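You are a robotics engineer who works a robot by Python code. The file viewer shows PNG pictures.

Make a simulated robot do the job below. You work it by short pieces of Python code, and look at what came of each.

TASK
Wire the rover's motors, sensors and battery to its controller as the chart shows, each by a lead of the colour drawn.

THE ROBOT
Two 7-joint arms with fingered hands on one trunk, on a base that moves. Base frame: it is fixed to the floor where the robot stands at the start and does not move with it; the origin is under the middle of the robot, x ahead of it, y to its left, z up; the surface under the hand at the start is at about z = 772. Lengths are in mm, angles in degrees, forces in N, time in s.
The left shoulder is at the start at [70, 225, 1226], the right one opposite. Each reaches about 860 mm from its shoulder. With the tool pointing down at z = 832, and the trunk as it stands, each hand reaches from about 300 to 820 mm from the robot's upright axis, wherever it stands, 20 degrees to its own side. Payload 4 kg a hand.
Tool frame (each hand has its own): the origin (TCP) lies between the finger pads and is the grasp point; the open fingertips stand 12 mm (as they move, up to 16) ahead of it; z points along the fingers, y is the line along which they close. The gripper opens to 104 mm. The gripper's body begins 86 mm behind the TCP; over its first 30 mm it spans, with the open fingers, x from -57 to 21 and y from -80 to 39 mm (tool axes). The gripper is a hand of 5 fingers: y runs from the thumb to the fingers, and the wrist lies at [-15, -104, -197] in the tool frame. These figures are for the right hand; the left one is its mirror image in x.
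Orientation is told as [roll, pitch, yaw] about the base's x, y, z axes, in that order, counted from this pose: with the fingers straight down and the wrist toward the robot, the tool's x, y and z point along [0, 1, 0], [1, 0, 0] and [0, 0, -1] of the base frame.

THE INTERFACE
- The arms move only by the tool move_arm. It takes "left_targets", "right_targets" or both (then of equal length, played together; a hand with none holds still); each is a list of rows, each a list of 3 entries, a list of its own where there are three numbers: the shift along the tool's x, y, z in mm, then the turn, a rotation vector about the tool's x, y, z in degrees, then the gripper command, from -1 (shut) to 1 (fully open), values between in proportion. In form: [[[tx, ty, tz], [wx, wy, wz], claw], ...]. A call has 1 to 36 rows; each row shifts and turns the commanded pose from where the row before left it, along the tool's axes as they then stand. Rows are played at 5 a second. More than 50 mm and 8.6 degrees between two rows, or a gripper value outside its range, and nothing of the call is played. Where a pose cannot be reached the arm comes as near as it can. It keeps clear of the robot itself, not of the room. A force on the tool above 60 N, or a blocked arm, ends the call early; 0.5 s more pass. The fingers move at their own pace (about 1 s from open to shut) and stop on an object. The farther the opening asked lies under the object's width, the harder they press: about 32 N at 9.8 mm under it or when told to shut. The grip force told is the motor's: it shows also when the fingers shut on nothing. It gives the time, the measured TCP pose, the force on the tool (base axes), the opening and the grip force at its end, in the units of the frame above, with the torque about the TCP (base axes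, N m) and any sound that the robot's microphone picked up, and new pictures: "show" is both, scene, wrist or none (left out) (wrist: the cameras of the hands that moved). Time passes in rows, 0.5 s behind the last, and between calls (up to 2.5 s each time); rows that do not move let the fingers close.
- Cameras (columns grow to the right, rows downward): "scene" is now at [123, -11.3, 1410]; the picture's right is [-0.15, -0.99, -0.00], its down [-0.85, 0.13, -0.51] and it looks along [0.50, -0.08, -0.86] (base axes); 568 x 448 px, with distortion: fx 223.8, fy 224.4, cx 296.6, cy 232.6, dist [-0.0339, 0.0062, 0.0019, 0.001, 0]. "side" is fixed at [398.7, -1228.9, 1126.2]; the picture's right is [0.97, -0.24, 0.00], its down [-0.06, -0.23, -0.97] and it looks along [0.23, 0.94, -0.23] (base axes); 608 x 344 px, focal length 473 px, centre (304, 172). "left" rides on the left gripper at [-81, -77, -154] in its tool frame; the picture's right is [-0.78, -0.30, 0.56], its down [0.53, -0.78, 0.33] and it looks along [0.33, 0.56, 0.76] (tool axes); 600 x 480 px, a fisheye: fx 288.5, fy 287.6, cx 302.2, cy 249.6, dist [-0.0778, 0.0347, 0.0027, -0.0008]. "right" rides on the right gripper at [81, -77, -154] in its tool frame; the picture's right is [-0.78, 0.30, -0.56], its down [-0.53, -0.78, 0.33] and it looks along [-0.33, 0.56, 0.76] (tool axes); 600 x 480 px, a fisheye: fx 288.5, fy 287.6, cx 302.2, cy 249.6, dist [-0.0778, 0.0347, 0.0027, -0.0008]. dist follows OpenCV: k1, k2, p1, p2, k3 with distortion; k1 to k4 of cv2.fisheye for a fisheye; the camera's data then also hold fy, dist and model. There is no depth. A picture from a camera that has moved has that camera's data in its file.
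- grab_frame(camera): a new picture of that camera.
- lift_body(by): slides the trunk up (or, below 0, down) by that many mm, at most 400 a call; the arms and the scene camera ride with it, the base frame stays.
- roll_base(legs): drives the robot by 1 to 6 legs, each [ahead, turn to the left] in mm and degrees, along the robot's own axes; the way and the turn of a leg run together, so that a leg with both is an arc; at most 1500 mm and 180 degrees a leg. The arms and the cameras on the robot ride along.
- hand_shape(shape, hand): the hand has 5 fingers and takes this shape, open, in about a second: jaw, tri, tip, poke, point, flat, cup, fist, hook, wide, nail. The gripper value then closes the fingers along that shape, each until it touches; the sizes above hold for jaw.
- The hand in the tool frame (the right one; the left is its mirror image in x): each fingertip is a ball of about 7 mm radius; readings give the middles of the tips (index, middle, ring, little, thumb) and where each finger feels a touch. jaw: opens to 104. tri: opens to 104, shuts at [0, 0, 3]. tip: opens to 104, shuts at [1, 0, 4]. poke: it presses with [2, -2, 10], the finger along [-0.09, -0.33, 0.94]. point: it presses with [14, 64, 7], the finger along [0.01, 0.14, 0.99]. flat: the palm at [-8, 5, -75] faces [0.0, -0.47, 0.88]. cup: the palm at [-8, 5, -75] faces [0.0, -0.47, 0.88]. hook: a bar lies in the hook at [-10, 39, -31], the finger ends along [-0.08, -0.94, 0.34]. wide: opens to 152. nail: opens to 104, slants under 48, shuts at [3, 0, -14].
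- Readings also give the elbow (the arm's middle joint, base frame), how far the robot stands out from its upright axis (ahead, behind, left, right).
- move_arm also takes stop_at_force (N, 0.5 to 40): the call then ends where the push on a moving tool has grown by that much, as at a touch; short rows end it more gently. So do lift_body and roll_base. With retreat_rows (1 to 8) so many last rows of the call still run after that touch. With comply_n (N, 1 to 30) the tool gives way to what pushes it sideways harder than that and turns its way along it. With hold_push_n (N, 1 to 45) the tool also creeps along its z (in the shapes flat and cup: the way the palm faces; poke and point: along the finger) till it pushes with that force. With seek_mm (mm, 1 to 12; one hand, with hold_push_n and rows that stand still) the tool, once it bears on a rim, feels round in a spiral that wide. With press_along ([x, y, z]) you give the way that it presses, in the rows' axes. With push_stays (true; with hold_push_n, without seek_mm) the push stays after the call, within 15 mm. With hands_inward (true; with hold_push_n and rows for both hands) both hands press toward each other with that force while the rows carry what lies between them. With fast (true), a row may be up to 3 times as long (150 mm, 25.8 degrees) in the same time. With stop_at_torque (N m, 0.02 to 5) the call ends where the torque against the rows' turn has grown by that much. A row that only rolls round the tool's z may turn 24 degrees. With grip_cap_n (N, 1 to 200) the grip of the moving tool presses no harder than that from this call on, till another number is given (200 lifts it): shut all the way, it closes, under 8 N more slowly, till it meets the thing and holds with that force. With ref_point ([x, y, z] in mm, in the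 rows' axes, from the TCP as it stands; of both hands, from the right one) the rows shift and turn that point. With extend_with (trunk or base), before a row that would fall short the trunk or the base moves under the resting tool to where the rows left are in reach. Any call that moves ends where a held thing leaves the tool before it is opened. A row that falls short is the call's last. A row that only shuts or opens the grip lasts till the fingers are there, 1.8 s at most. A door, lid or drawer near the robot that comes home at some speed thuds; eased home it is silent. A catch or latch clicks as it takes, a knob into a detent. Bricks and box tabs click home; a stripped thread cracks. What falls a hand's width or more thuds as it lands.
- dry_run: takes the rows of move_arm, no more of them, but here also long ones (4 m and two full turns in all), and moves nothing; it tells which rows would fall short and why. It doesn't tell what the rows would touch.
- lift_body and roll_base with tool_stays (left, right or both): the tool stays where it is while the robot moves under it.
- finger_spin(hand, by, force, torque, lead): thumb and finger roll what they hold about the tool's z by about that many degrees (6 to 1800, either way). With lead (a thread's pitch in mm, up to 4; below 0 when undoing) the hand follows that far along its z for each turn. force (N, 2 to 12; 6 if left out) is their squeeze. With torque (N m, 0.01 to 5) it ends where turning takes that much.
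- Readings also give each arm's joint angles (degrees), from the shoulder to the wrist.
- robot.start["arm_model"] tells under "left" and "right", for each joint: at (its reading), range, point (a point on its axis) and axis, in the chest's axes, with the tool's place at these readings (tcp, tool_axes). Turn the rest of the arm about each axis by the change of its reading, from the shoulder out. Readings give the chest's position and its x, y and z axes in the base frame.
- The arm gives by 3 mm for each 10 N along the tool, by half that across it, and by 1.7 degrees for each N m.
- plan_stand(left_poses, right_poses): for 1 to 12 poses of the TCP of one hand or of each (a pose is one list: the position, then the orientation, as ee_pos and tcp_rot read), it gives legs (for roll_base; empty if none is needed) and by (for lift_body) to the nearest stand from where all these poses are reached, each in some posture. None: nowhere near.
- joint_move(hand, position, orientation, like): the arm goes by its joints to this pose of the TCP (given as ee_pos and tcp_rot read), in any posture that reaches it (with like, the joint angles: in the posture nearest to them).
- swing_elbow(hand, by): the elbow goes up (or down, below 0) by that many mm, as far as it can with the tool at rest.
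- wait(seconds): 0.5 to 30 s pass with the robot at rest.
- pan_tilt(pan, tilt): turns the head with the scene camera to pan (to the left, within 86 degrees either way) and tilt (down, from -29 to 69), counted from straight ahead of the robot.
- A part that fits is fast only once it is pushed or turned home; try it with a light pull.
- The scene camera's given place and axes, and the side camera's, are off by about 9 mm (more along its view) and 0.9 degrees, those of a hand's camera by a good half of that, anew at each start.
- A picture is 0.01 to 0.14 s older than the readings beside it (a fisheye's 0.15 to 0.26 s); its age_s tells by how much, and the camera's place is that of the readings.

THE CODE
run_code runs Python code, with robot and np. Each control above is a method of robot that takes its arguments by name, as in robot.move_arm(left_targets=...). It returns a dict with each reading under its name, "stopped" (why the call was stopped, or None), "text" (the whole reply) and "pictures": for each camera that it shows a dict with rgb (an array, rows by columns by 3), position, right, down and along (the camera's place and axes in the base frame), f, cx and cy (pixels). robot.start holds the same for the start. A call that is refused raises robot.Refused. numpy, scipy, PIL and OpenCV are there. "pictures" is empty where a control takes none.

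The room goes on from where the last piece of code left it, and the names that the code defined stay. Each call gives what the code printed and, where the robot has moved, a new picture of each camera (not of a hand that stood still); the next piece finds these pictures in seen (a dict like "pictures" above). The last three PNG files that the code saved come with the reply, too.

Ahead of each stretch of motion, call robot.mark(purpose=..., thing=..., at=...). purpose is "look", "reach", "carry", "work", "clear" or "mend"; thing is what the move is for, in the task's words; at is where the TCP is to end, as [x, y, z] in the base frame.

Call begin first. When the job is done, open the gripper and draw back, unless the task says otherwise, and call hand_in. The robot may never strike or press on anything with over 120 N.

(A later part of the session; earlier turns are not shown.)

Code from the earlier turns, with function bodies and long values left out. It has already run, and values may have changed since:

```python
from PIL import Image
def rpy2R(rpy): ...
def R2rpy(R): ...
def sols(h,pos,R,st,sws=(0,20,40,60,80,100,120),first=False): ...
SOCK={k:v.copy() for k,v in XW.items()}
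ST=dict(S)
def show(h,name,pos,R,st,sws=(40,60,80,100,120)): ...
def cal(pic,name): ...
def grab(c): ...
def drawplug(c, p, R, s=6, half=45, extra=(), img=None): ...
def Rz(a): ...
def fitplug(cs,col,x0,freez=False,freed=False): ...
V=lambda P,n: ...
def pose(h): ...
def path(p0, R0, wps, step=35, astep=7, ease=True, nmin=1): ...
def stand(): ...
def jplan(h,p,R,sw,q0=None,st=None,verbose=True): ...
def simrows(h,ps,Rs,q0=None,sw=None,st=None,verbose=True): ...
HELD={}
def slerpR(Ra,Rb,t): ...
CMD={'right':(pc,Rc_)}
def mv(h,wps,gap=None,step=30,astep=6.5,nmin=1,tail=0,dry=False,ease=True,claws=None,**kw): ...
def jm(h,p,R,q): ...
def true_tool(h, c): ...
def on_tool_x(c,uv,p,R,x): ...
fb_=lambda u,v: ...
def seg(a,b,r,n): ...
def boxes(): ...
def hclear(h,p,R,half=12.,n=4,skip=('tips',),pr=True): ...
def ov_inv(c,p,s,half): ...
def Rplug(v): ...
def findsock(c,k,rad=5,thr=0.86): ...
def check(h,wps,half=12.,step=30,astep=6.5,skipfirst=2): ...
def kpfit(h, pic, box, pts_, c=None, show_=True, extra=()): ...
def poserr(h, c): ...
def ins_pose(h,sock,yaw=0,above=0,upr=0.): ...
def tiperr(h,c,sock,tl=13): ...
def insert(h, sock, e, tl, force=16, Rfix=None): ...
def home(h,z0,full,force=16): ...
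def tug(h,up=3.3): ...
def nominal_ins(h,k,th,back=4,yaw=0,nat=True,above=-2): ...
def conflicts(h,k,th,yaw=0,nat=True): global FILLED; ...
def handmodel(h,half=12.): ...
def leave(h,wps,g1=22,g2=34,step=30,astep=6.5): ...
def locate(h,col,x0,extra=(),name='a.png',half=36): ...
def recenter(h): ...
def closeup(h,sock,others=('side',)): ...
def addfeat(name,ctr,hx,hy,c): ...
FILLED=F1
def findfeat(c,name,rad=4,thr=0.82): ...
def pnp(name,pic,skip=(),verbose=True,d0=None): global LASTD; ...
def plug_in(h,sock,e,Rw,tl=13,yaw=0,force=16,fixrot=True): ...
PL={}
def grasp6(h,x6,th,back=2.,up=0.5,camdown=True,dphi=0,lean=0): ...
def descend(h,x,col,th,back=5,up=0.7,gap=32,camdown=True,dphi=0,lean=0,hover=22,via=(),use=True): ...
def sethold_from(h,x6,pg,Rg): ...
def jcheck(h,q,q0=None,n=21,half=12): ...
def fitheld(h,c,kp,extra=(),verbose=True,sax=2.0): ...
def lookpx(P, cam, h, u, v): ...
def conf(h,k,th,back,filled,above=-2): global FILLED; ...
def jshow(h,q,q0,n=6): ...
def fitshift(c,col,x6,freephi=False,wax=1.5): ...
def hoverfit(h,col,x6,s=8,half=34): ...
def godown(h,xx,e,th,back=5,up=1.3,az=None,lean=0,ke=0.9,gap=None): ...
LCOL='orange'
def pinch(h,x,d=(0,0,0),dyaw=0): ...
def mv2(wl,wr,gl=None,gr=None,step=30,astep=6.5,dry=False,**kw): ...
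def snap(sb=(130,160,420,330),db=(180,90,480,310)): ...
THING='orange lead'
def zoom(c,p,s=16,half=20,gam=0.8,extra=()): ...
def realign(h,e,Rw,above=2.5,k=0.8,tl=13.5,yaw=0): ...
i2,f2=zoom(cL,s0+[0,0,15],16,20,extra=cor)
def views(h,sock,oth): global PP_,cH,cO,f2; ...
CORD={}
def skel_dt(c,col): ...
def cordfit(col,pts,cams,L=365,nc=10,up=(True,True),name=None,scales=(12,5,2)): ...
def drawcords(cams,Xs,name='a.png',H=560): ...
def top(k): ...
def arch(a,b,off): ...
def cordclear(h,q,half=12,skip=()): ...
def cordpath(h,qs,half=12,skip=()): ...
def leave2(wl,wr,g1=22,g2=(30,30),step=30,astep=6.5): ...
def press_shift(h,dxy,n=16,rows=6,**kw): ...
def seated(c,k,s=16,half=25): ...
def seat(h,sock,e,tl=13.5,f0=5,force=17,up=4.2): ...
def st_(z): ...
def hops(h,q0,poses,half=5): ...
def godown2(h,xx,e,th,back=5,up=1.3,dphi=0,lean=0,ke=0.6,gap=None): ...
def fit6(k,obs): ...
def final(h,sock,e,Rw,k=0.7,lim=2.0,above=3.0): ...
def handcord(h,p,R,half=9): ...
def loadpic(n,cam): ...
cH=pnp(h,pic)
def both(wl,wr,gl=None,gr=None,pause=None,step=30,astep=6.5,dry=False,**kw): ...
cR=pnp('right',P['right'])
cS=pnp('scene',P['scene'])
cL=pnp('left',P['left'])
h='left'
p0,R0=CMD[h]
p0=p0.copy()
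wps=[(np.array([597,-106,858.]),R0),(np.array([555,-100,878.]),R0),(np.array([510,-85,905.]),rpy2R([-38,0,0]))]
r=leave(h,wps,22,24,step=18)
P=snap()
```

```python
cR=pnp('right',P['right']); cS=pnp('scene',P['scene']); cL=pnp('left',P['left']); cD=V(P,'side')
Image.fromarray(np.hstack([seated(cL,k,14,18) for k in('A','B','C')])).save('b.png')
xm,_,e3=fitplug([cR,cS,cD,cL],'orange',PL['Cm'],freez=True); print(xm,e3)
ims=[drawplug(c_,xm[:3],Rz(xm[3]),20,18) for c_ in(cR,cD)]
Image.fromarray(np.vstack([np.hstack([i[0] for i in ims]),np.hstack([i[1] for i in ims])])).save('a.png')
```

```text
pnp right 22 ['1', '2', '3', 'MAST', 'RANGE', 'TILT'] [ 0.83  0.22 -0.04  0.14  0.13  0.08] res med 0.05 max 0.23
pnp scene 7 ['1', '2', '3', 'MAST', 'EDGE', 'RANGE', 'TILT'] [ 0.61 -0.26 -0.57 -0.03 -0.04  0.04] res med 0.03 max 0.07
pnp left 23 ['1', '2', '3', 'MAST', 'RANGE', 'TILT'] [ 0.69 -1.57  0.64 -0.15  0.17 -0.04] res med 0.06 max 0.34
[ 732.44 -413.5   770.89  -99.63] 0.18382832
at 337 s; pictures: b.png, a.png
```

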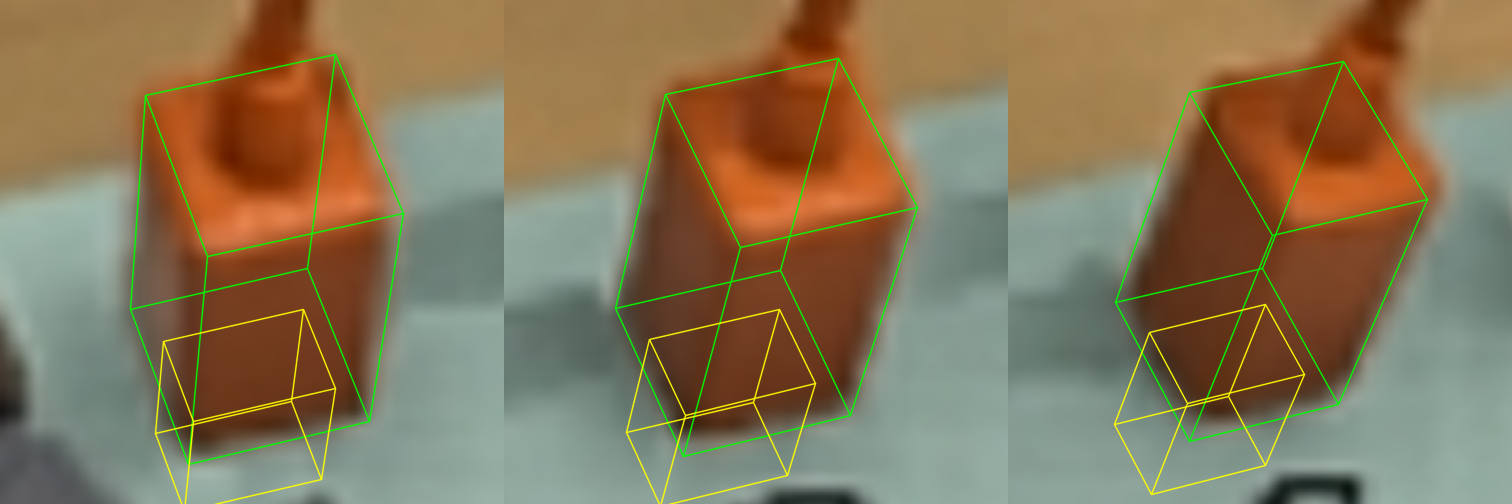

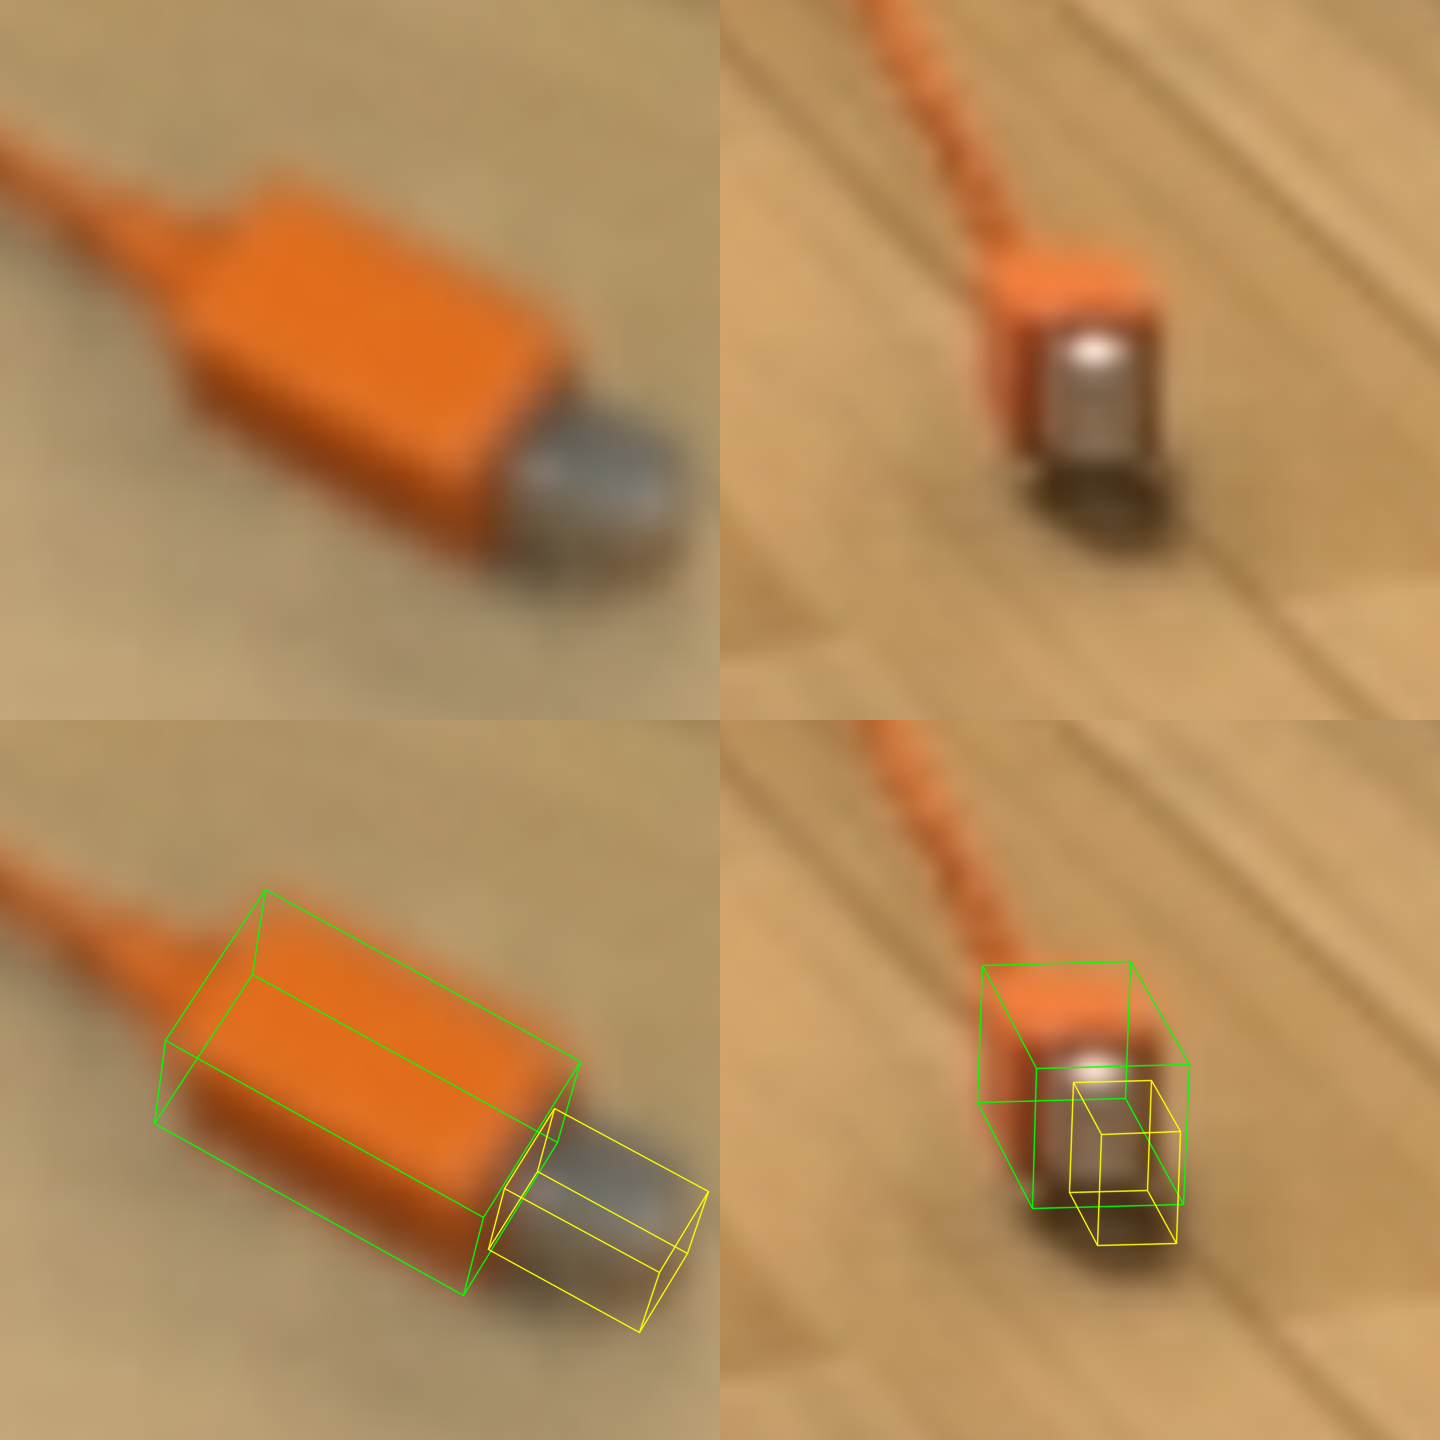

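```python
cams=[cL,cR,cS,cD]
cordfit('orange',[top('A'),(597,-135,885),(600,-190,945),(600,-270,965),(598,-350,940),(588,-388,880),top('PUSH')],cams,name='A',L=345)
cordfit('orange',[top('C'),(612,-212,865),(660,-215,858),(722,-222,815),(750,-255,785),(745,-330,768),(737,-390,767)],cams,name='C',up=(True,False),L=345)
cordfit('orange',[top('D'),(610,-245,868),(655,-215,868),(685,-170,835),(660,-90,815),(610,-50,855),top('STEER')],cams,name='D',L=345)
cordfit('orange',[top('B'),(610,-168,868),(650,-150,860),(660,-90,835),(610,-20,850),(588,45,872),top('DRIVE')],cams,name='B',L=345)
drawcords(cams,[CORD[k] for k in'ABCD'])
x6m=np.array([732.4,-413.7,770.6,0,-8.5,-102.]); h='right'
for th in(38,44,50):
  for dphi in(0,10):
    p,R=grasp6(h,x6m,th,3.5,0.8,True,dphi,0); print(th,dphi,end=' '); hclear(h,p,R,13,n=3); print('    ',handcord(h,p,R,13))
    for sw,q,c_,w_ in sols(h,p,R,stand(),(80,100,120)): print('      ',sw,q.round(),round(c_),end=''); cordpath(h,[q],13)
for th in(46,52,58):
    p,R=nominal_ins(h,'MAST',th,3.5); print(th,end=' '); hclear(h,p,R,9,n=3); show(h,'MAST',p,R,stand(),(20,40,50,60,80))
```

```text
len 369 [[596, -126, 850], [600, -139, 886], [599, -167, 916], [594, -193, 937], [590, -222, 946], [584, -256, 952], [581, -297, 947], [584, -339, 928], [585, -368, 902], [586, -385, 875]]
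len 355 [[596, -210, 850], [606, -216, 870], [629, -218, 873], [653, -217, 866], [681, -215, 851], [710, -228, 828], [733, -260, 804], [742, -304, 784], [740, -355, 770], [735, -397, 772]]
len 335 [[596, -252, 850], [607, -237, 882], [626, -224, 883], [647, -215, 868], [662, -181, 862], [652, -141, 860], [644, -106, 846], [649, -84, 833], [633, -80, 852], [604, -60, 862]]
len 361 [[596, -168, 850], [613, -173, 871], [640, -161, 860], [654, -127, 844], [650, -90, 836], [634, -79, 851], [608, -67, 863], [593, -38, 852], [609, -20, 830], [602, 21, 828]]
38 0 thumb/table 8, index/table 11, middle/table 32
     C -1(cam,25)
       80 [ 41.   4. -80.  57.  -3. -90.  65.] 51  cords: 4 -2(fore@0), C -1(cam@0), A -0(fore@0), D 25(cam@0)
       100 [ 50.   4. -99.  57.  15. -89.  75.] 89  cords: C -1(cam@0), A 9(fore@0), 4 21(fore@0), D 26(cam@0)
       120 [  59.    1. -117.   57.   32.  -85.   84.] 123  cords: C -1(cam@0), A 16(fore@0), D 26(cam@0), 4 37(fore@0)
38 10 thumb/table 8, index/table 11, middle/table 32
     C 6(tips,56) A 9(wrist,36)
       80 [ 39.   9. -81.  65.  -7. -86.  60.] 43  cords: A -11(fore@0), 4 -10(fore@0), C 6(tips@0), D 15(cam@0)
       100 [  50.    9. -100.   65.    9.  -86.   71.] 87  cords: A -4(fore@0), C 6(tips@0), 4 11(fore@0), D 15(cam@0)
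       120 [  60.    5. -118.   65.   25.  -83.   82.] 124  cords: A 1(fore@0), C 6(tips@0), D 15(cam@0), 4 25(fore@0)
44 0 thumb/table 8, index/table 10, middle/table 31
     C -2(cam,27)
       80 [ 41.  -1. -81.  50.  -5. -91.  62.] 52  cords: A -9(fore@0), 4 -8(fore@0), C -2(cam@0), D 21(fore@0)
       100 [ 49.  -1. -99.  50.  13. -91.  71.] 84  cords: C -2(cam@0), A 1(fore@0), 4 13(fore@0), D 21(fore@0)
       120 [  57.   -3. -117.   50.   31.  -88.   79.] 114  cords: C -2(cam@0), A 10(fore@0), D 21(fore@0), 4 30(fore@0)
44 10 thumb/table 8, index/table 10, cam/ctrl 24
     C 6(tips,56)
       80 [ 39.   5. -81.  59. -10. -88.  58.] 40  cords: A -22(fore@0), 4 -19(fore@0), C 6(tips@0), D 21(fore@0)
       100 [  48.    5. -100.   59.    7.  -89.   68.] 81  cords: A -12(fore@0), 4 2(fore@0), C 6(tips@0), D 21(fore@0)
       120 [  58.    1. -118.   59.   24.  -86.   78.] 116  cords: A -5(fore@0), C 6(tips@0), 4 18(fore@0), D 21(fore@0)
50 0 thumb/table 7, index/table 9, middle/table 29
     C 5(tips,56) D 6(wrist,13)
       80 [ 41.  -6. -81.  40.  -8. -91.  60.] 52  cords: A -18(fore@0), 4 -11(fore@0), C 5(tips@0), D 6(fore@0)
       100 [ 48.  -6. -99.  40.  11. -91.  67.] 78  cords: A -8(fore@0), C 5(tips@0), 4 5(fore@0), D 6(fore@0)
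       120 [  54.   -8. -117.   40.   30.  -89.   74.] 101  cords: A 0(fore@0), C 5(tips@0), D 6(fore@0), 4 21(fore@0)
50 10 thumb/table 7, index/table 9, cam/ctrl 20
     C 6(tips,56) D 2(wrist,8)
       80 [ 39.   0. -82.  52. -13. -90.  55.] 39  cords: A -32(fore@0), 4 -28(fore@0), D 2(fore@0), C 6(tips@0)
       100 [  47.    0. -100.   52.    5.  -90.   64.] 74  cords: A -21(fore@0), 4 -7(fore@0), D 2(fore@0), C 6(tips@0)
       120 [  55.   -3. -118.   52.   23.  -88.   73.] 106  cords: A -13(fore@0), D 2(fore@0), C 6(tips@0), 4 10(fore@0)
46 thumb/MASTbox 12, ring/MASTbox 15, index/MASTbox 16
r MAST 20:76/215 40:105/216 50:107/215 60:107/215 80:107/215 [-18.  46. -18. 101.  90. -24.  -4.]
52 ring/MASTbox 10, thumb/MASTbox 12, index/MASTbox 15
r MAST 20:83/215 40:113/215 50:115/215 60:115/215 80:115/215 [-17.  45. -18.  96. 109. -25. -20.]
58 ring/MASTbox 6, thumb/MASTbox 11, index/MASTbox 14
r MAST 20:87/215 40:119/215 50:125/215 60:125/215 80:125/215 [-16.  45. -19.  92. 125. -29. -32.]
at 337 s; pictures: a.png
```

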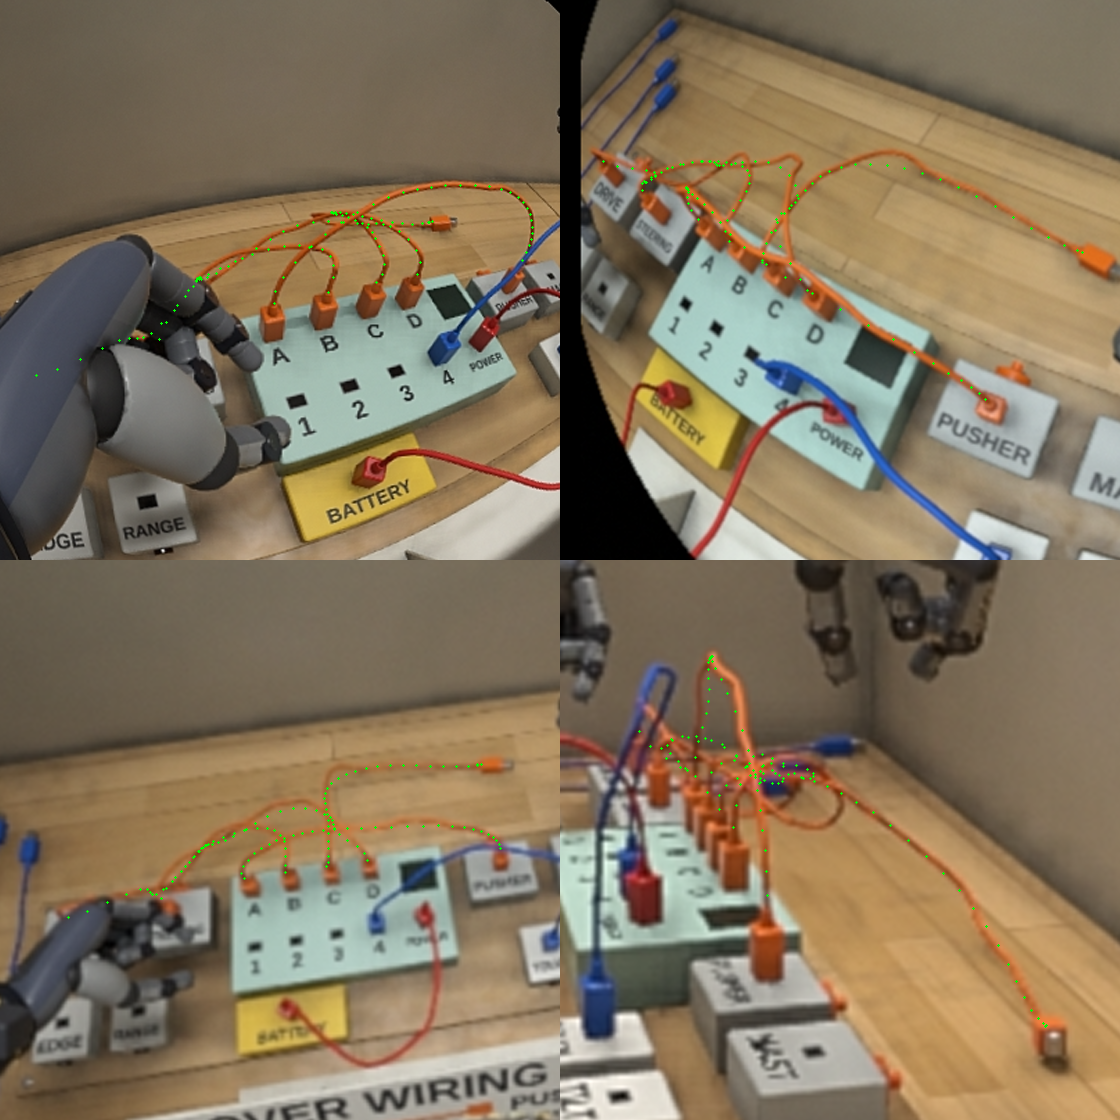

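```python
h='right'; pg,Rg=grasp6(h,x6m,44,3.5,0.6,True,8,0); ph=pg+[0,0,22]; p0,R0=CMD[h]; print(ph,R2rpy(Rg),handcord(h,pg,Rg,13)); q0=np.array(ST['right_joint angles'])
for a_ in((715,-420,900,.85,108),(725,-412,880,1,110)):
    W=[(np.array(a_[:3],float),slerpR(R0,Rg,a_[3]),a_[4])]; qs=hops(h,q0,W,13)
    o=simrows(h,*path(W[0][0],W[0][1],[(ph,Rg),(pg,Rg)],20),q0=qs[-1]); cordpath(h,[a[0] for a in o],13); print()
```

```text
[ 732.77 -408.14  795.34] [-44.   0.  -4.] C 6(tips,56)
[  66.   20. -103.   95.   24.  -99.   76.] clear [96. 82.] tcp [[629, -456, 985], [631, -415, 941], [631, -382, 906], [639, -369, 882], [665, -383, 876], [715, -420, 900]]
hand min ('tips', 'PUSHrelief') 48 at 0.6 other arm 187
  cords: A 25(thumb@5), 4 54(flange@6), D 94(cam@10), C 101(tips@9)
n 8 ok True end [  54.    2. -111.   58.   19.  -88.   74.] sw 112 clear min [103.  63.] end [103.  63.] maxstep 6.0 min|j6| 88.0
  cords: A -5(fore@7), C 0(cam@5), D 6(cam@4), 4 15(fore@7)

[  63.   11. -105.   82.   22. -103.   71.] clear [83. 71.] tcp [[629, -456, 985], [630, -415, 922], [626, -378, 874], [632, -364, 844], [664, -379, 840], [725, -412, 880]]
hand min ('tips', 'PUSHplug') 27 at 0.55 other arm 164
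  cords: A 18(thumb@4), 4 41(flange@6), D 46(cam@10), C 56(cam@10)
n 7 ok True end [  53.    2. -109.   58.   17.  -88.   73.] sw 110 clear min [100.  63.] end [100.  63.] maxstep 4.0 min|j6| 88.0
  cords: A -6(fore@6), C 0(cam@4), D 2(cam@3), 4 13(fore@6)
at 337 s; pictures: none, as the robot has not moved
```

```python
for a_ in((680,-440,990,.35,95),(690,-435,980,.45,100)):
    W=[(np.array(a_[:3],float),slerpR(R0,Rg,a_[3]),a_[4])]; qs=hops(h,q0,W,13)
    wps=[(np.array([730,-412,880.]),slerpR(R0,Rg,.92)),(ph,Rg)]
    o=simrows(h,*path(W[0][0],W[0][1],wps+[(pg,Rg)],30,6.5),q0=qs[-1]); cordpath(h,[a[0] for a in o],13); print()
o=simrows(h,*path(p0,R0,[(np.array([690,-435,970.]),slerpR(R0,Rg,.45))]+wps+[(pg,Rg)],30,6.5)); cordpath(h,[a[0] for a in o],13)
```

```text
[ 70.  50. -92. 124.  33. -76.  83.] clear [123. 119.] tcp [[629, -456, 985], [636, -423, 987], [642, -404, 988], [649, -399, 986], [662, -411, 986], [680, -440, 990]]
hand min ('middle', 'wallB') 126 at 1.0 other arm 300
  cords: A 86(tips@5), 4 87(thumb@3), POW 160(tips@5), D 183(tips@5)
n 11 ok True end [  55.    2. -113.   57.   21.  -87.   76.] sw 115 clear min [107.  63.] end [107.  63.] maxstep 8.0 min|j6| 79.0
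  cords: A -4(fore@10), C -0(cam@9), D 3(cam@8), 4 17(fore@10)

[ 73.  44. -96. 120.  33. -82.  83.] clear [121. 109.] tcp [[629, -456, 985], [635, -418, 982], [641, -394, 978], [650, -388, 974], [665, -401, 973], [690, -435, 980]]
hand min ('middle', 'wallB') 115 at 1.0 other arm 280
  cords: A 74(tips@5), 4 82(thumb@4), POW 148(tips@5), D 168(tips@6)
n 10 ok True end [  56.    1. -115.   57.   23.  -87.   76.] sw 117 clear min [111.  63.] end [111.  63.] maxstep 8.0 min|j6| 84.0
  cords: A -3(fore@9), C 0(cam@8), D 3(cam@7), 4 19(fore@9)

n 15 ok True end [ 36.   3. -75.  57. -15. -88.  55.] sw 73 clear min [29. 63.] end [29. 63.] maxstep 8.0 min|j6| 66.0
  cords: 4 -25(fore@14), A -22(fore@14), C 0(cam@13), D 3(cam@12)
at 337 s; pictures: none, as the robot has not moved
```

```python
a_=(680,-440,990,.35,95); W=[(np.array(a_[:3],float),slerpR(R0,Rg,a_[3]),a_[4])]; qs=hops(h,q0,W,13); ph2=ph+[0,-7,0]
robot.mark(purpose='mend',thing='orange lead for MAST',at=ph2.tolist())
r=jm(h,W[0][0],W[0][1],qs[0])
r=mv(h,[(np.array([730,-432,880.]),slerpR(R0,Rg,.92)),(ph2,Rg)],gap=29,grip_cap_n=12); grab(h)
xx,e,c=hoverfit(h,'orange',x6m); print(xx)
```

```text
[ 70.  50. -92. 124.  33. -76.  83.] clear [123. 119.] tcp [[629, -456, 985], [636, -423, 987], [642, -404, 988], [649, -399, 986], [662, -411, 986], [680, -440, 990]]
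hand min ('middle', 'wallB') 126 at 1.0 other arm 300
  cords: A 86(tips@5), 4 87(thumb@3), POW 160(tips@5), D 183(tips@5)
t 340.2 stop: None | pos [ 680.7 -440.8  991.7] rpy [ 1.   0.3 -1.4] F [0.0, -0.6, 0.1] gap 23.8 0.0
   q [67.1, 50.0, -88.4, 124.1, 32.7, -76.6, 81.7] sw 93 clear 196/119 chest z 1309.1
t 342.6 stop: None | pos [ 734.7 -413.   796.1] rpy [-44.3  -0.   -3.8] F [0.5, -0.1, -0.4] gap 27.1 0.0
   q [55.8, 5.3, -108.5, 64.0, 17.9, -91.4, 72.9] sw 110 clear 111/62 chest z 1309.1
    right joints allow a turn about the tool's z of : [40.0, -110.0]
seen shift [-0.32 -0.5  -0.15  1.83] fit 0.10 servo err [1.89 2.12 0.76]
[ 732.08 -414.2   770.45    0.     -8.5  -100.17]
at 343 s; pictures: scene, right, side, a.png
```

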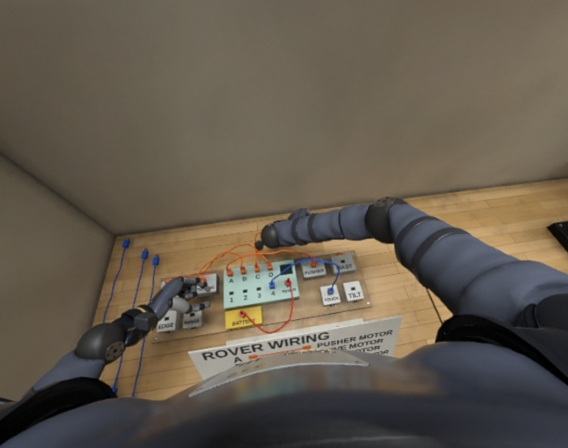

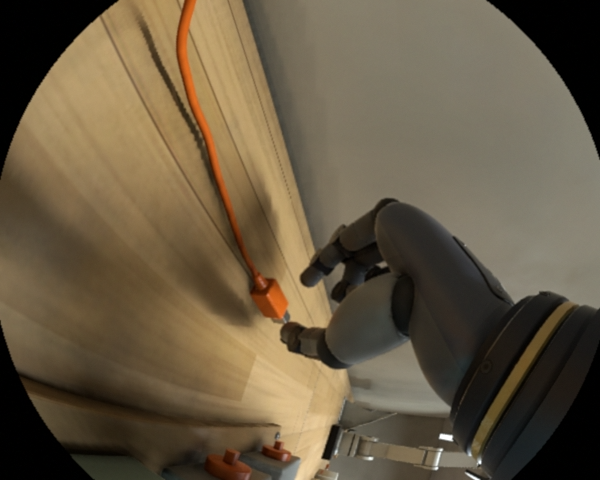

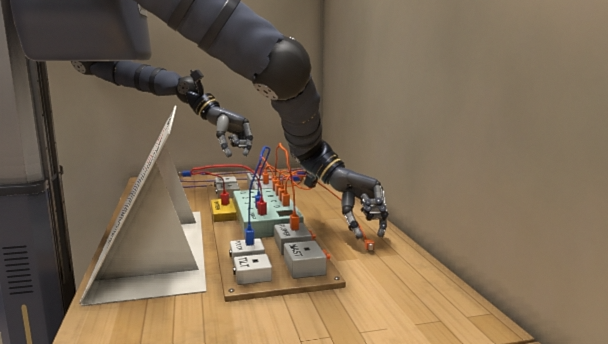

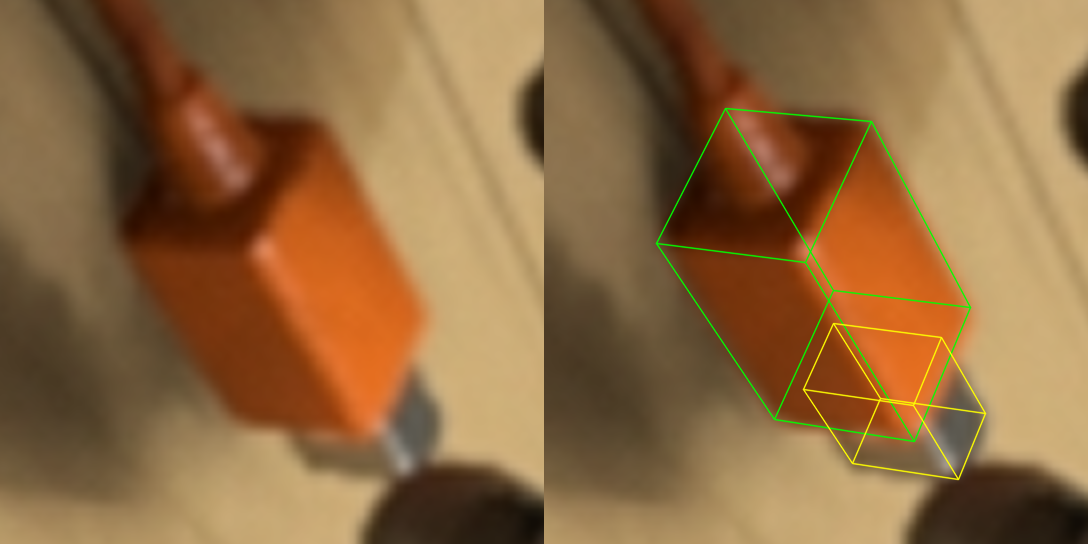

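```python
def godown2(h,xx,e,th,back=5,up=1.3,dphi=0,lean=0,ke=0.6,gap=None,purpose='reach'):
    x=xx.copy()
    pg,Rg=grasp6(h,x,th,back,up,True,dphi,lean); robot.mark(purpose=purpose,thing=THING,at=(pg-e*ke).tolist())
    r=mv(h,[(pg-e*ke,Rg)],step=5,stop_at_force=4,gap=gap,grip_cap_n=12)
    grab(h); pic=grab(h); c=cal(pic,h); v,ft=fitshift(c,LCOL,x); x[:3]+=v; p,R=pose(h); sethold_from(h,x,p,R)
    pg,_=grasp6(h,x,th,back,up,True,dphi,lean); print('now: shift',v,'fit %.2f'%ft,'still to go',pg-p)
    Image.fromarray(np.hstack(drawplug(c,x[:3],Rplug(x[3:]),6,45))).save('a.png'); return x,pg-p,r
x,d,r=godown2(h,xx,e,45,3.5,0.5,dphi=6,ke=0.6,purpose='mend')
```

```text
t 344.3 stop: None | pos [ 731.4 -409.4  773. ] rpy [-45.3   0.2  -3.9] F [0.7, 0.5, -1.1] gap 27.1 0.1
   q [52.9, 2.1, -109.1, 57.2, 16.7, -89.0, 72.8] sw 110 clear 98/66 chest z 1309.1
    right joints allow a turn about the tool's z of : [30.0, -110.0]
now: shift [ 0.06  0.18 -0.1 ] fit 0.09 still to go [ 0.98  1.04 -0.09]
at 344 s; pictures: scene, right, side, a.png
```

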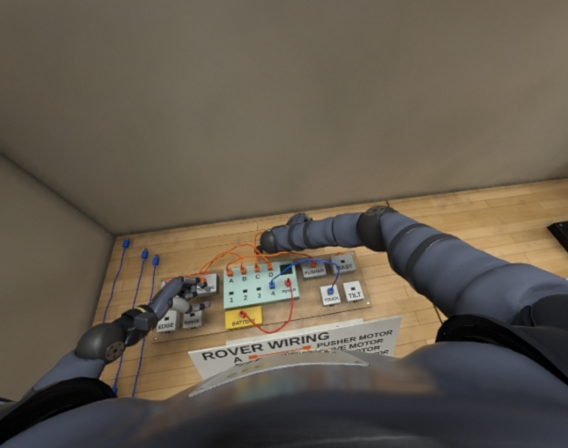

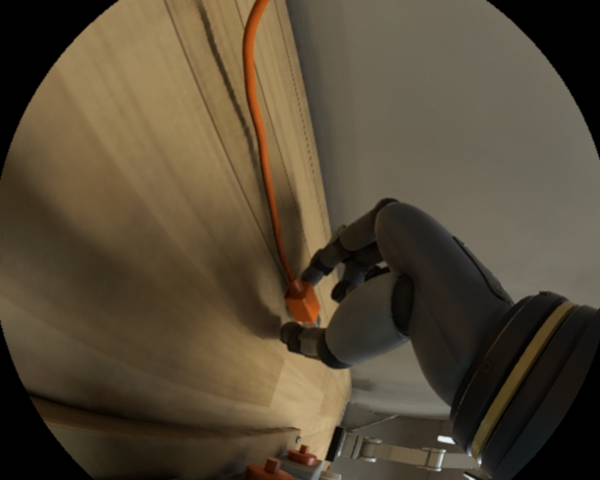

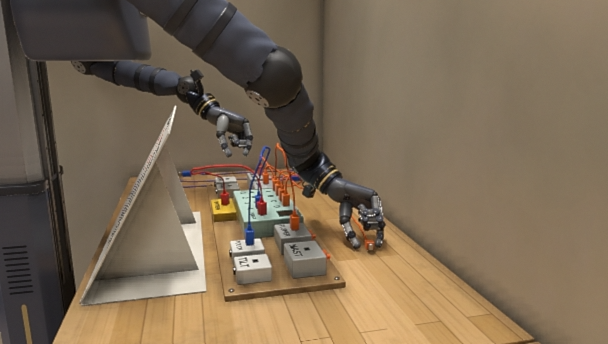

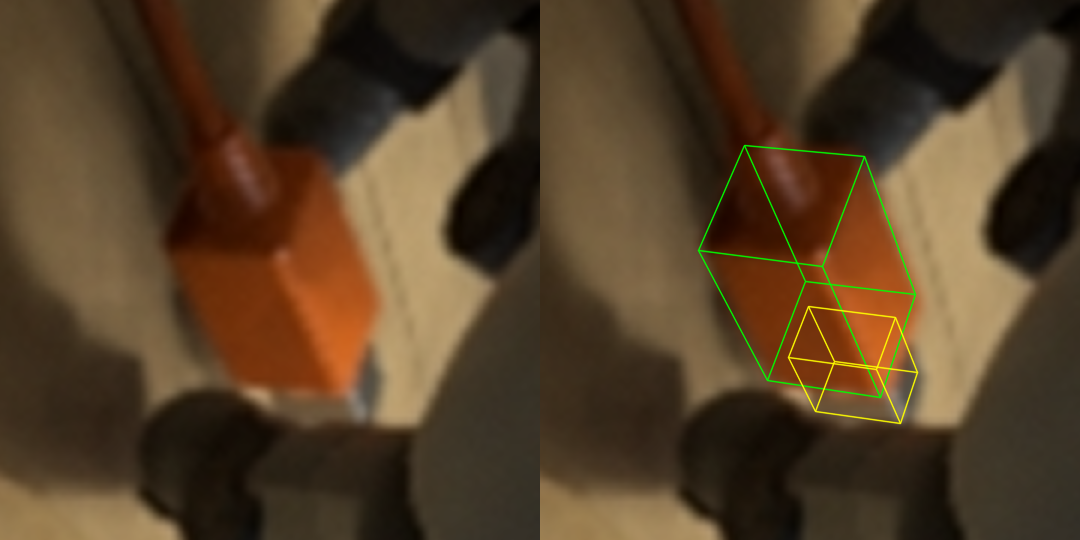

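```python
r=pinch(h,x,(0.8,0.8,0))
p0,R0=CMD[h]; pM,RM=ins_pose(h,'MAST',0,23); print(pM,R2rpy(RM)); hclear(h,pM-[0,0,25],RM,8)
wr=[(p0+[0,-14,35],R0),(np.array([720,-455,875.]),slerpR(R0,RM,.25)),(np.array([670,-490,890.]),slerpR(R0,RM,.62))]
o=check(h,wr,8); cordpath(h,[a[0] for a in o],8,skip=('C',))
for a in o[::2]: print(a[0].round(),round(a[2]),np.round(a[3]))
hops(h,o[-1][0],[(pM,RM,48)],8); print()
hops(h,o[-1][0],[(np.array([625,-497,885.]),slerpR(R0,RM,.85),55),(pM,RM,46)],8)
```

```text
t 345.6 stop: None | pos [ 731.4 -408.1  775.2] rpy [-45.3   0.1  -4. ] F [0.5, 0.0, 0.4] gap 12.4 12.1
   q [52.9, 1.9, -109.0, 56.7, 16.8, -88.7, 72.6] sw 110 clear 98/64 chest z 1309.1
    right_touch : [[0.7, 7.4, 3.0], None, None, None, [-0.3, -7.9, 2.6]]
    right joints allow a turn about the tool's z of : [30.0, -110.0]
   tips [0.2, 12.1, 4.2] [0.1, -13.7, 2.1]
[-0.64 -0.8   7.58] [-0.8  -0.05  0.6 ]
[ 585.12 -497.01  850.42] [53.27 -3.09 -0.39]
thumb/MASTbox 11, ring/MASTbox 12, index/MASTbox 15, middle/MASTbox 19
n 12 ok True end [ 54.  62. -93. 115.  17. -41.  91.] sw 91 clear min [105.  64.] end [147. 132.] maxstep 11.0 min|j6| 41.0
every row is in reach
hand min (('cam', 'Drelief'), np.float64(68.95233557766508)) row 2 of 12
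other arm 203
  cords: A 0(fore@0), D 17(cam@1), 4 20(fore@0), B 62(cam@0)
[  55.    4. -109.   61.   17.  -91.   73.] 110 [105.  64.]
[  60.   16. -105.   81.   19.  -92.   75.] 107 [133.  66.]
[  62.   29. -101.   97.   20.  -87.   78.] 103 [157.  75.]
[ 62.  40. -98. 106.  21. -76.  81.] 98 [164.  87.]
[ 59.  51. -95. 111.  20. -61.  85.] 94 [157. 104.]
[ 55.  60. -94. 114.  18. -45.  90.] 91 [149. 126.]
[-20.  45. -13. 100. -68.  26. 157.] clear [104. 112.] tcp [[670, -490, 890], [699, -433, 919], [703, -407, 941], [685, -411, 940], [648, -441, 908], [585, -497, 850]]
hand min ('tips', 'MASTbox') 32 at 1.0 other arm 374
  cords: A 73(tips@9), 4 90(flange@7), C 135(tips@1), POW 168(tips@8)

[-11.  53. -21. 111.  60. -26.  31.] clear [113. 132.] tcp [[670, -490, 890], [654, -460, 884], [642, -442, 883], [635, -441, 885], [631, -459, 886], [625, -497, 885]]
hand min ('tips', 'PUSHrelief') 63 at 0.55 other arm 369
  cords: A 61(tips@6), 4 83(flange@5), C 130(tips@3), POW 159(tips@6)
[-21.  44. -12. 100. 109. -28. -21.] clear [107. 178.] tcp [[625, -497, 885], [614, -495, 874], [604, -493, 866], [596, -492, 859], [590, -493, 854], [585, -497, 850]]
hand min ('tips', 'MASTbox') 32 at 1.0 other arm 424
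  cords: A 91(tips@7), 4 100(tips@10), C 164(tips@2), POW 186(tips@7)
at 346 s; pictures: scene, right, side
```

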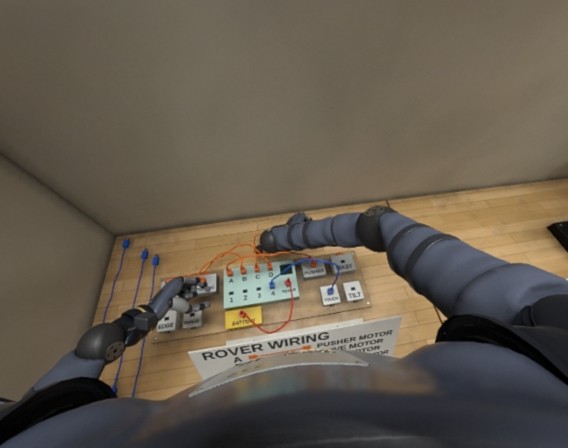

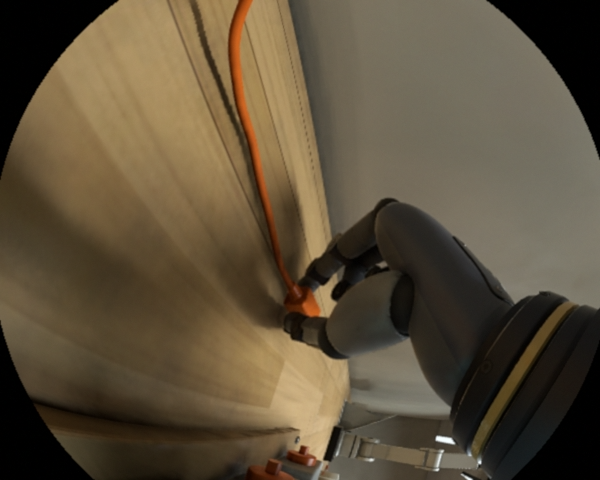

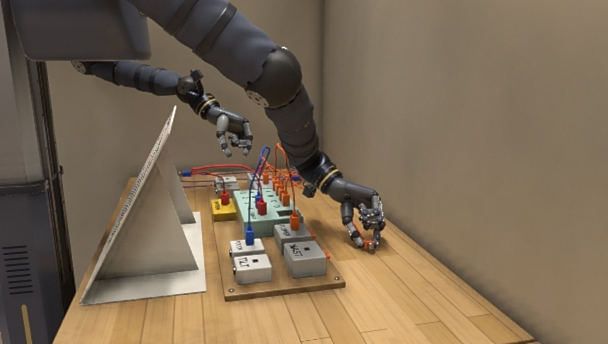

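```python
robot.mark(purpose='mend',thing='orange lead for MAST',at=pM.tolist())
r=mv(h,wr,step=28)
for p_,R_,sw in[(np.array([625,-497,885.]),slerpR(R0,RM,.85),55),(pM,RM,46)]:
    if r['stopped']: break
    q=jplan(h,p_,R_,sw,verbose=False)[0]; r=jm(h,p_,R_,q)
grab(h); views('right','MAST','left')
```

```text
t 348.5 stop: None | pos [ 671.9 -490.   891.8] rpy [16.1 -1.  -1.1] F [0.3, 0.0, -1.3] gap 11.5 11.6
   q [53.6, 61.8, -92.8, 114.2, 17.7, -40.6, 90.5] sw 91 clear 149/130 chest z 1311.5
    right_touch : [[1.2, 8.2, 2.8], None, None, None, [0.2, -8.3, 3.4]]
    right joints allow a turn about the tool's z of : [130.0, -340.0]
t 351.2 stop: None | pos [ 625.8 -496.3  886.4] rpy [38.4 -2.5 -0.5] F [-0.2, 1.1, 0.2] gap 11.6 12.2
   q [-10.6, 53.4, -21.0, 111.1, 59.3, -25.6, 31.2] sw 55 clear 120/178 chest z 1308.8
    right_touch : [[1.5, 7.9, 2.4], None, None, None, [0.4, -7.2, 2.7]]
t 353.1 stop: None | pos [ 585.1 -497.6  851.9] rpy [53.2 -3.1 -0.3] F [0.1, -0.8, -0.5] gap 11.6 12.4
   q [-21.0, 42.0, -10.2, 99.4, 107.6, -29.3, -21.0] sw 44 clear 108/218 chest z 1310.2
    right_touch : [[1.0, 7.5, 3.8], None, None, None, [0.0, -8.6, 3.8]]
pnp right 15 ['RANGE', 'TILT'] [-1.7  -0.7   0.77 -0.07  0.3  -0.01] res med 0.09 max 0.30
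pnp left 24 ['1', '2', '3', 'MAST', 'RANGE', 'TILT'] [ 0.39 -1.27  0.5  -0.16  0.19  0.  ] res med 0.06 max 0.38
[0.2, 12.1, 4.2] [0.7, -13.4, 3.6]
at 353 s; pictures: scene, right, side, a.png
```

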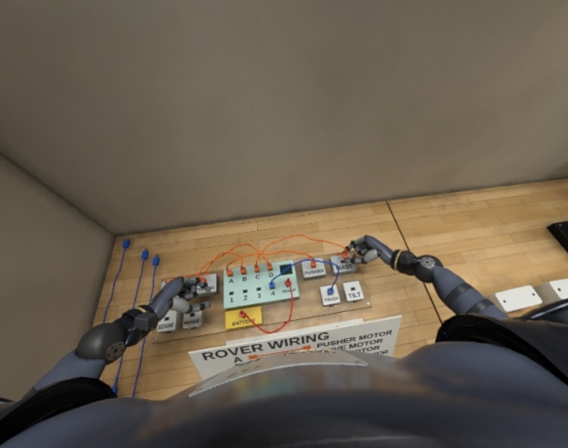

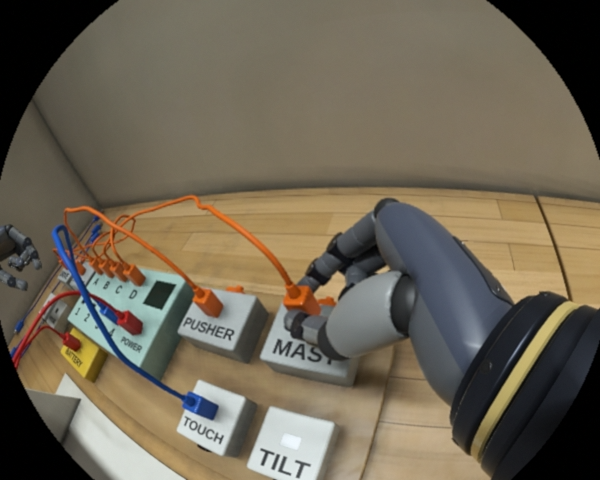

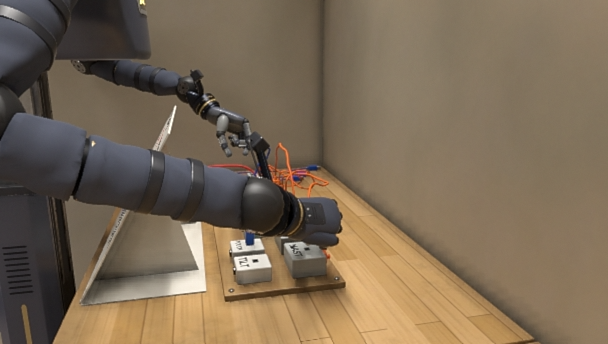

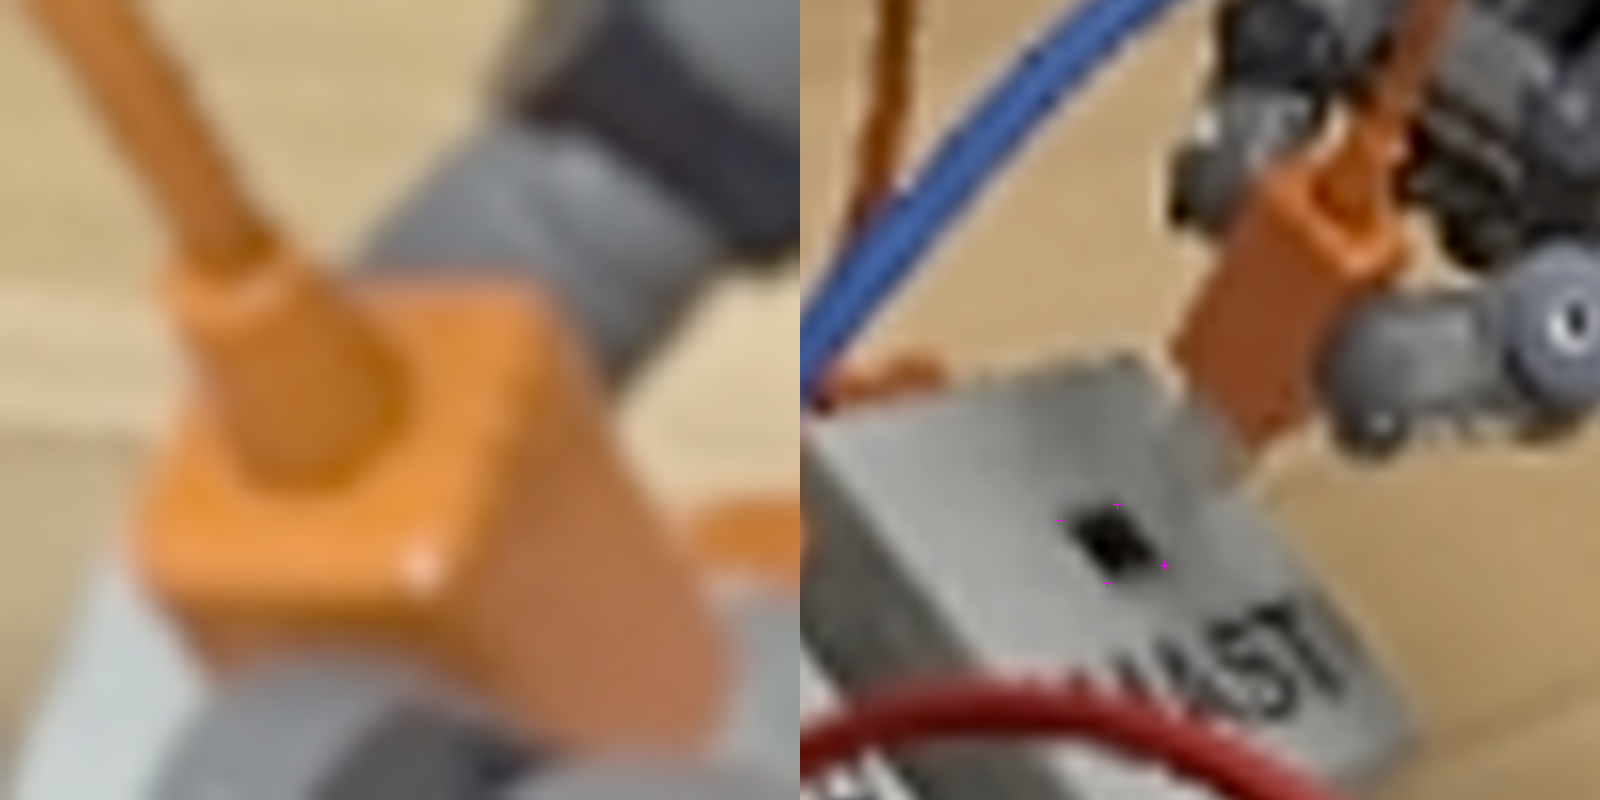

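```python
for i in range(3):
    kpfit('right',PP_['right'],(275,268),[(552,283),None,(118,578),(455,612),(305,395),(232,268),(745,665)],c=cH,extra=[(cO,f2(460,178),(-13.5,7.5,-7.3),.6),(cO,f2(545,287),(-13.5,-7.5,-7.3),.6),(cO,f2(614,250),(-13.5,-7.5,7.3),.7),(cO,f2(365,358),(13.5,7.5,-7.3),.6),(cO,f2(445,462),(13.5,-7.5,-7.3),.6)])
e,Rw=tiperr('right',cH,'MAST',13.5)
pt,Rt=true_tool('right',cH); pw=pt+Rt@HELD['right'][0]; cD=V({'side':grab('side')},'side')
Image.fromarray(drawplug(cO,pw,Rw,16,24,extra=[SOCK['MAST']+[a*4.5,b*6.5,0] for a in(-1,1) for b in(-1,1)])[1]).save('b.png')
p_,R_=ins_pose(h,'MAST',0,0); print(R2rpy(R_)); hclear(h,p_-[0,0,2],R_,8)
```

```text
held change [ 0.84 -0.27  2.81 -2.05 -6.25 -3.27] res [-1.1  0.7  0.2 -0.7 -1.8 -3.   2.7  3.8  0.3  0.8 -0.2 -0.6 -0.3 -0.3  0.6 -1.3  0.1 -0.4 -0.6  0.2  0.3 -0.4]
held [-2.98 -1.09  5.83] [-0.86 -0.11  0.5 ] [-0.07  0.99  0.1 ]
held change [ 0.02 -0.03  0.06 -0.1  -0.23 -0.13] res [-1.1  0.7  0.3 -0.6 -1.8 -3.   2.8  3.8  0.3  0.8 -0.  -0.5 -0.4 -0.2  0.6 -1.3  0.1 -0.4 -0.5  0.3  0.4 -0.4]
held [-3.03 -1.12  5.78] [-0.86 -0.11  0.5 ] [-0.07  0.99  0.1 ]
held change [-0.   -0.    0.   -0.   -0.01 -0.01] res [-1.1  0.7  0.3 -0.6 -1.8 -3.1  2.8  3.8  0.3  0.8 -0.  -0.5 -0.4 -0.2  0.6 -1.3  0.1 -0.4 -0.5  0.3  0.4 -0.4]
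held [-3.03 -1.12  5.78] [-0.86 -0.11  0.5 ] [-0.07  0.99  0.1 ]
tip-socket [-1.32 -5.75 10.37] axis [-0.06 -0.12 -0.99] yaw 1.9
[59.88 -6.31 -3.09]
ring/MASTbox 9, thumb/MASTbox 11, index/MASTbox 16, middle/MASTbox 17
at 353 s; pictures: k.png, b.png
```

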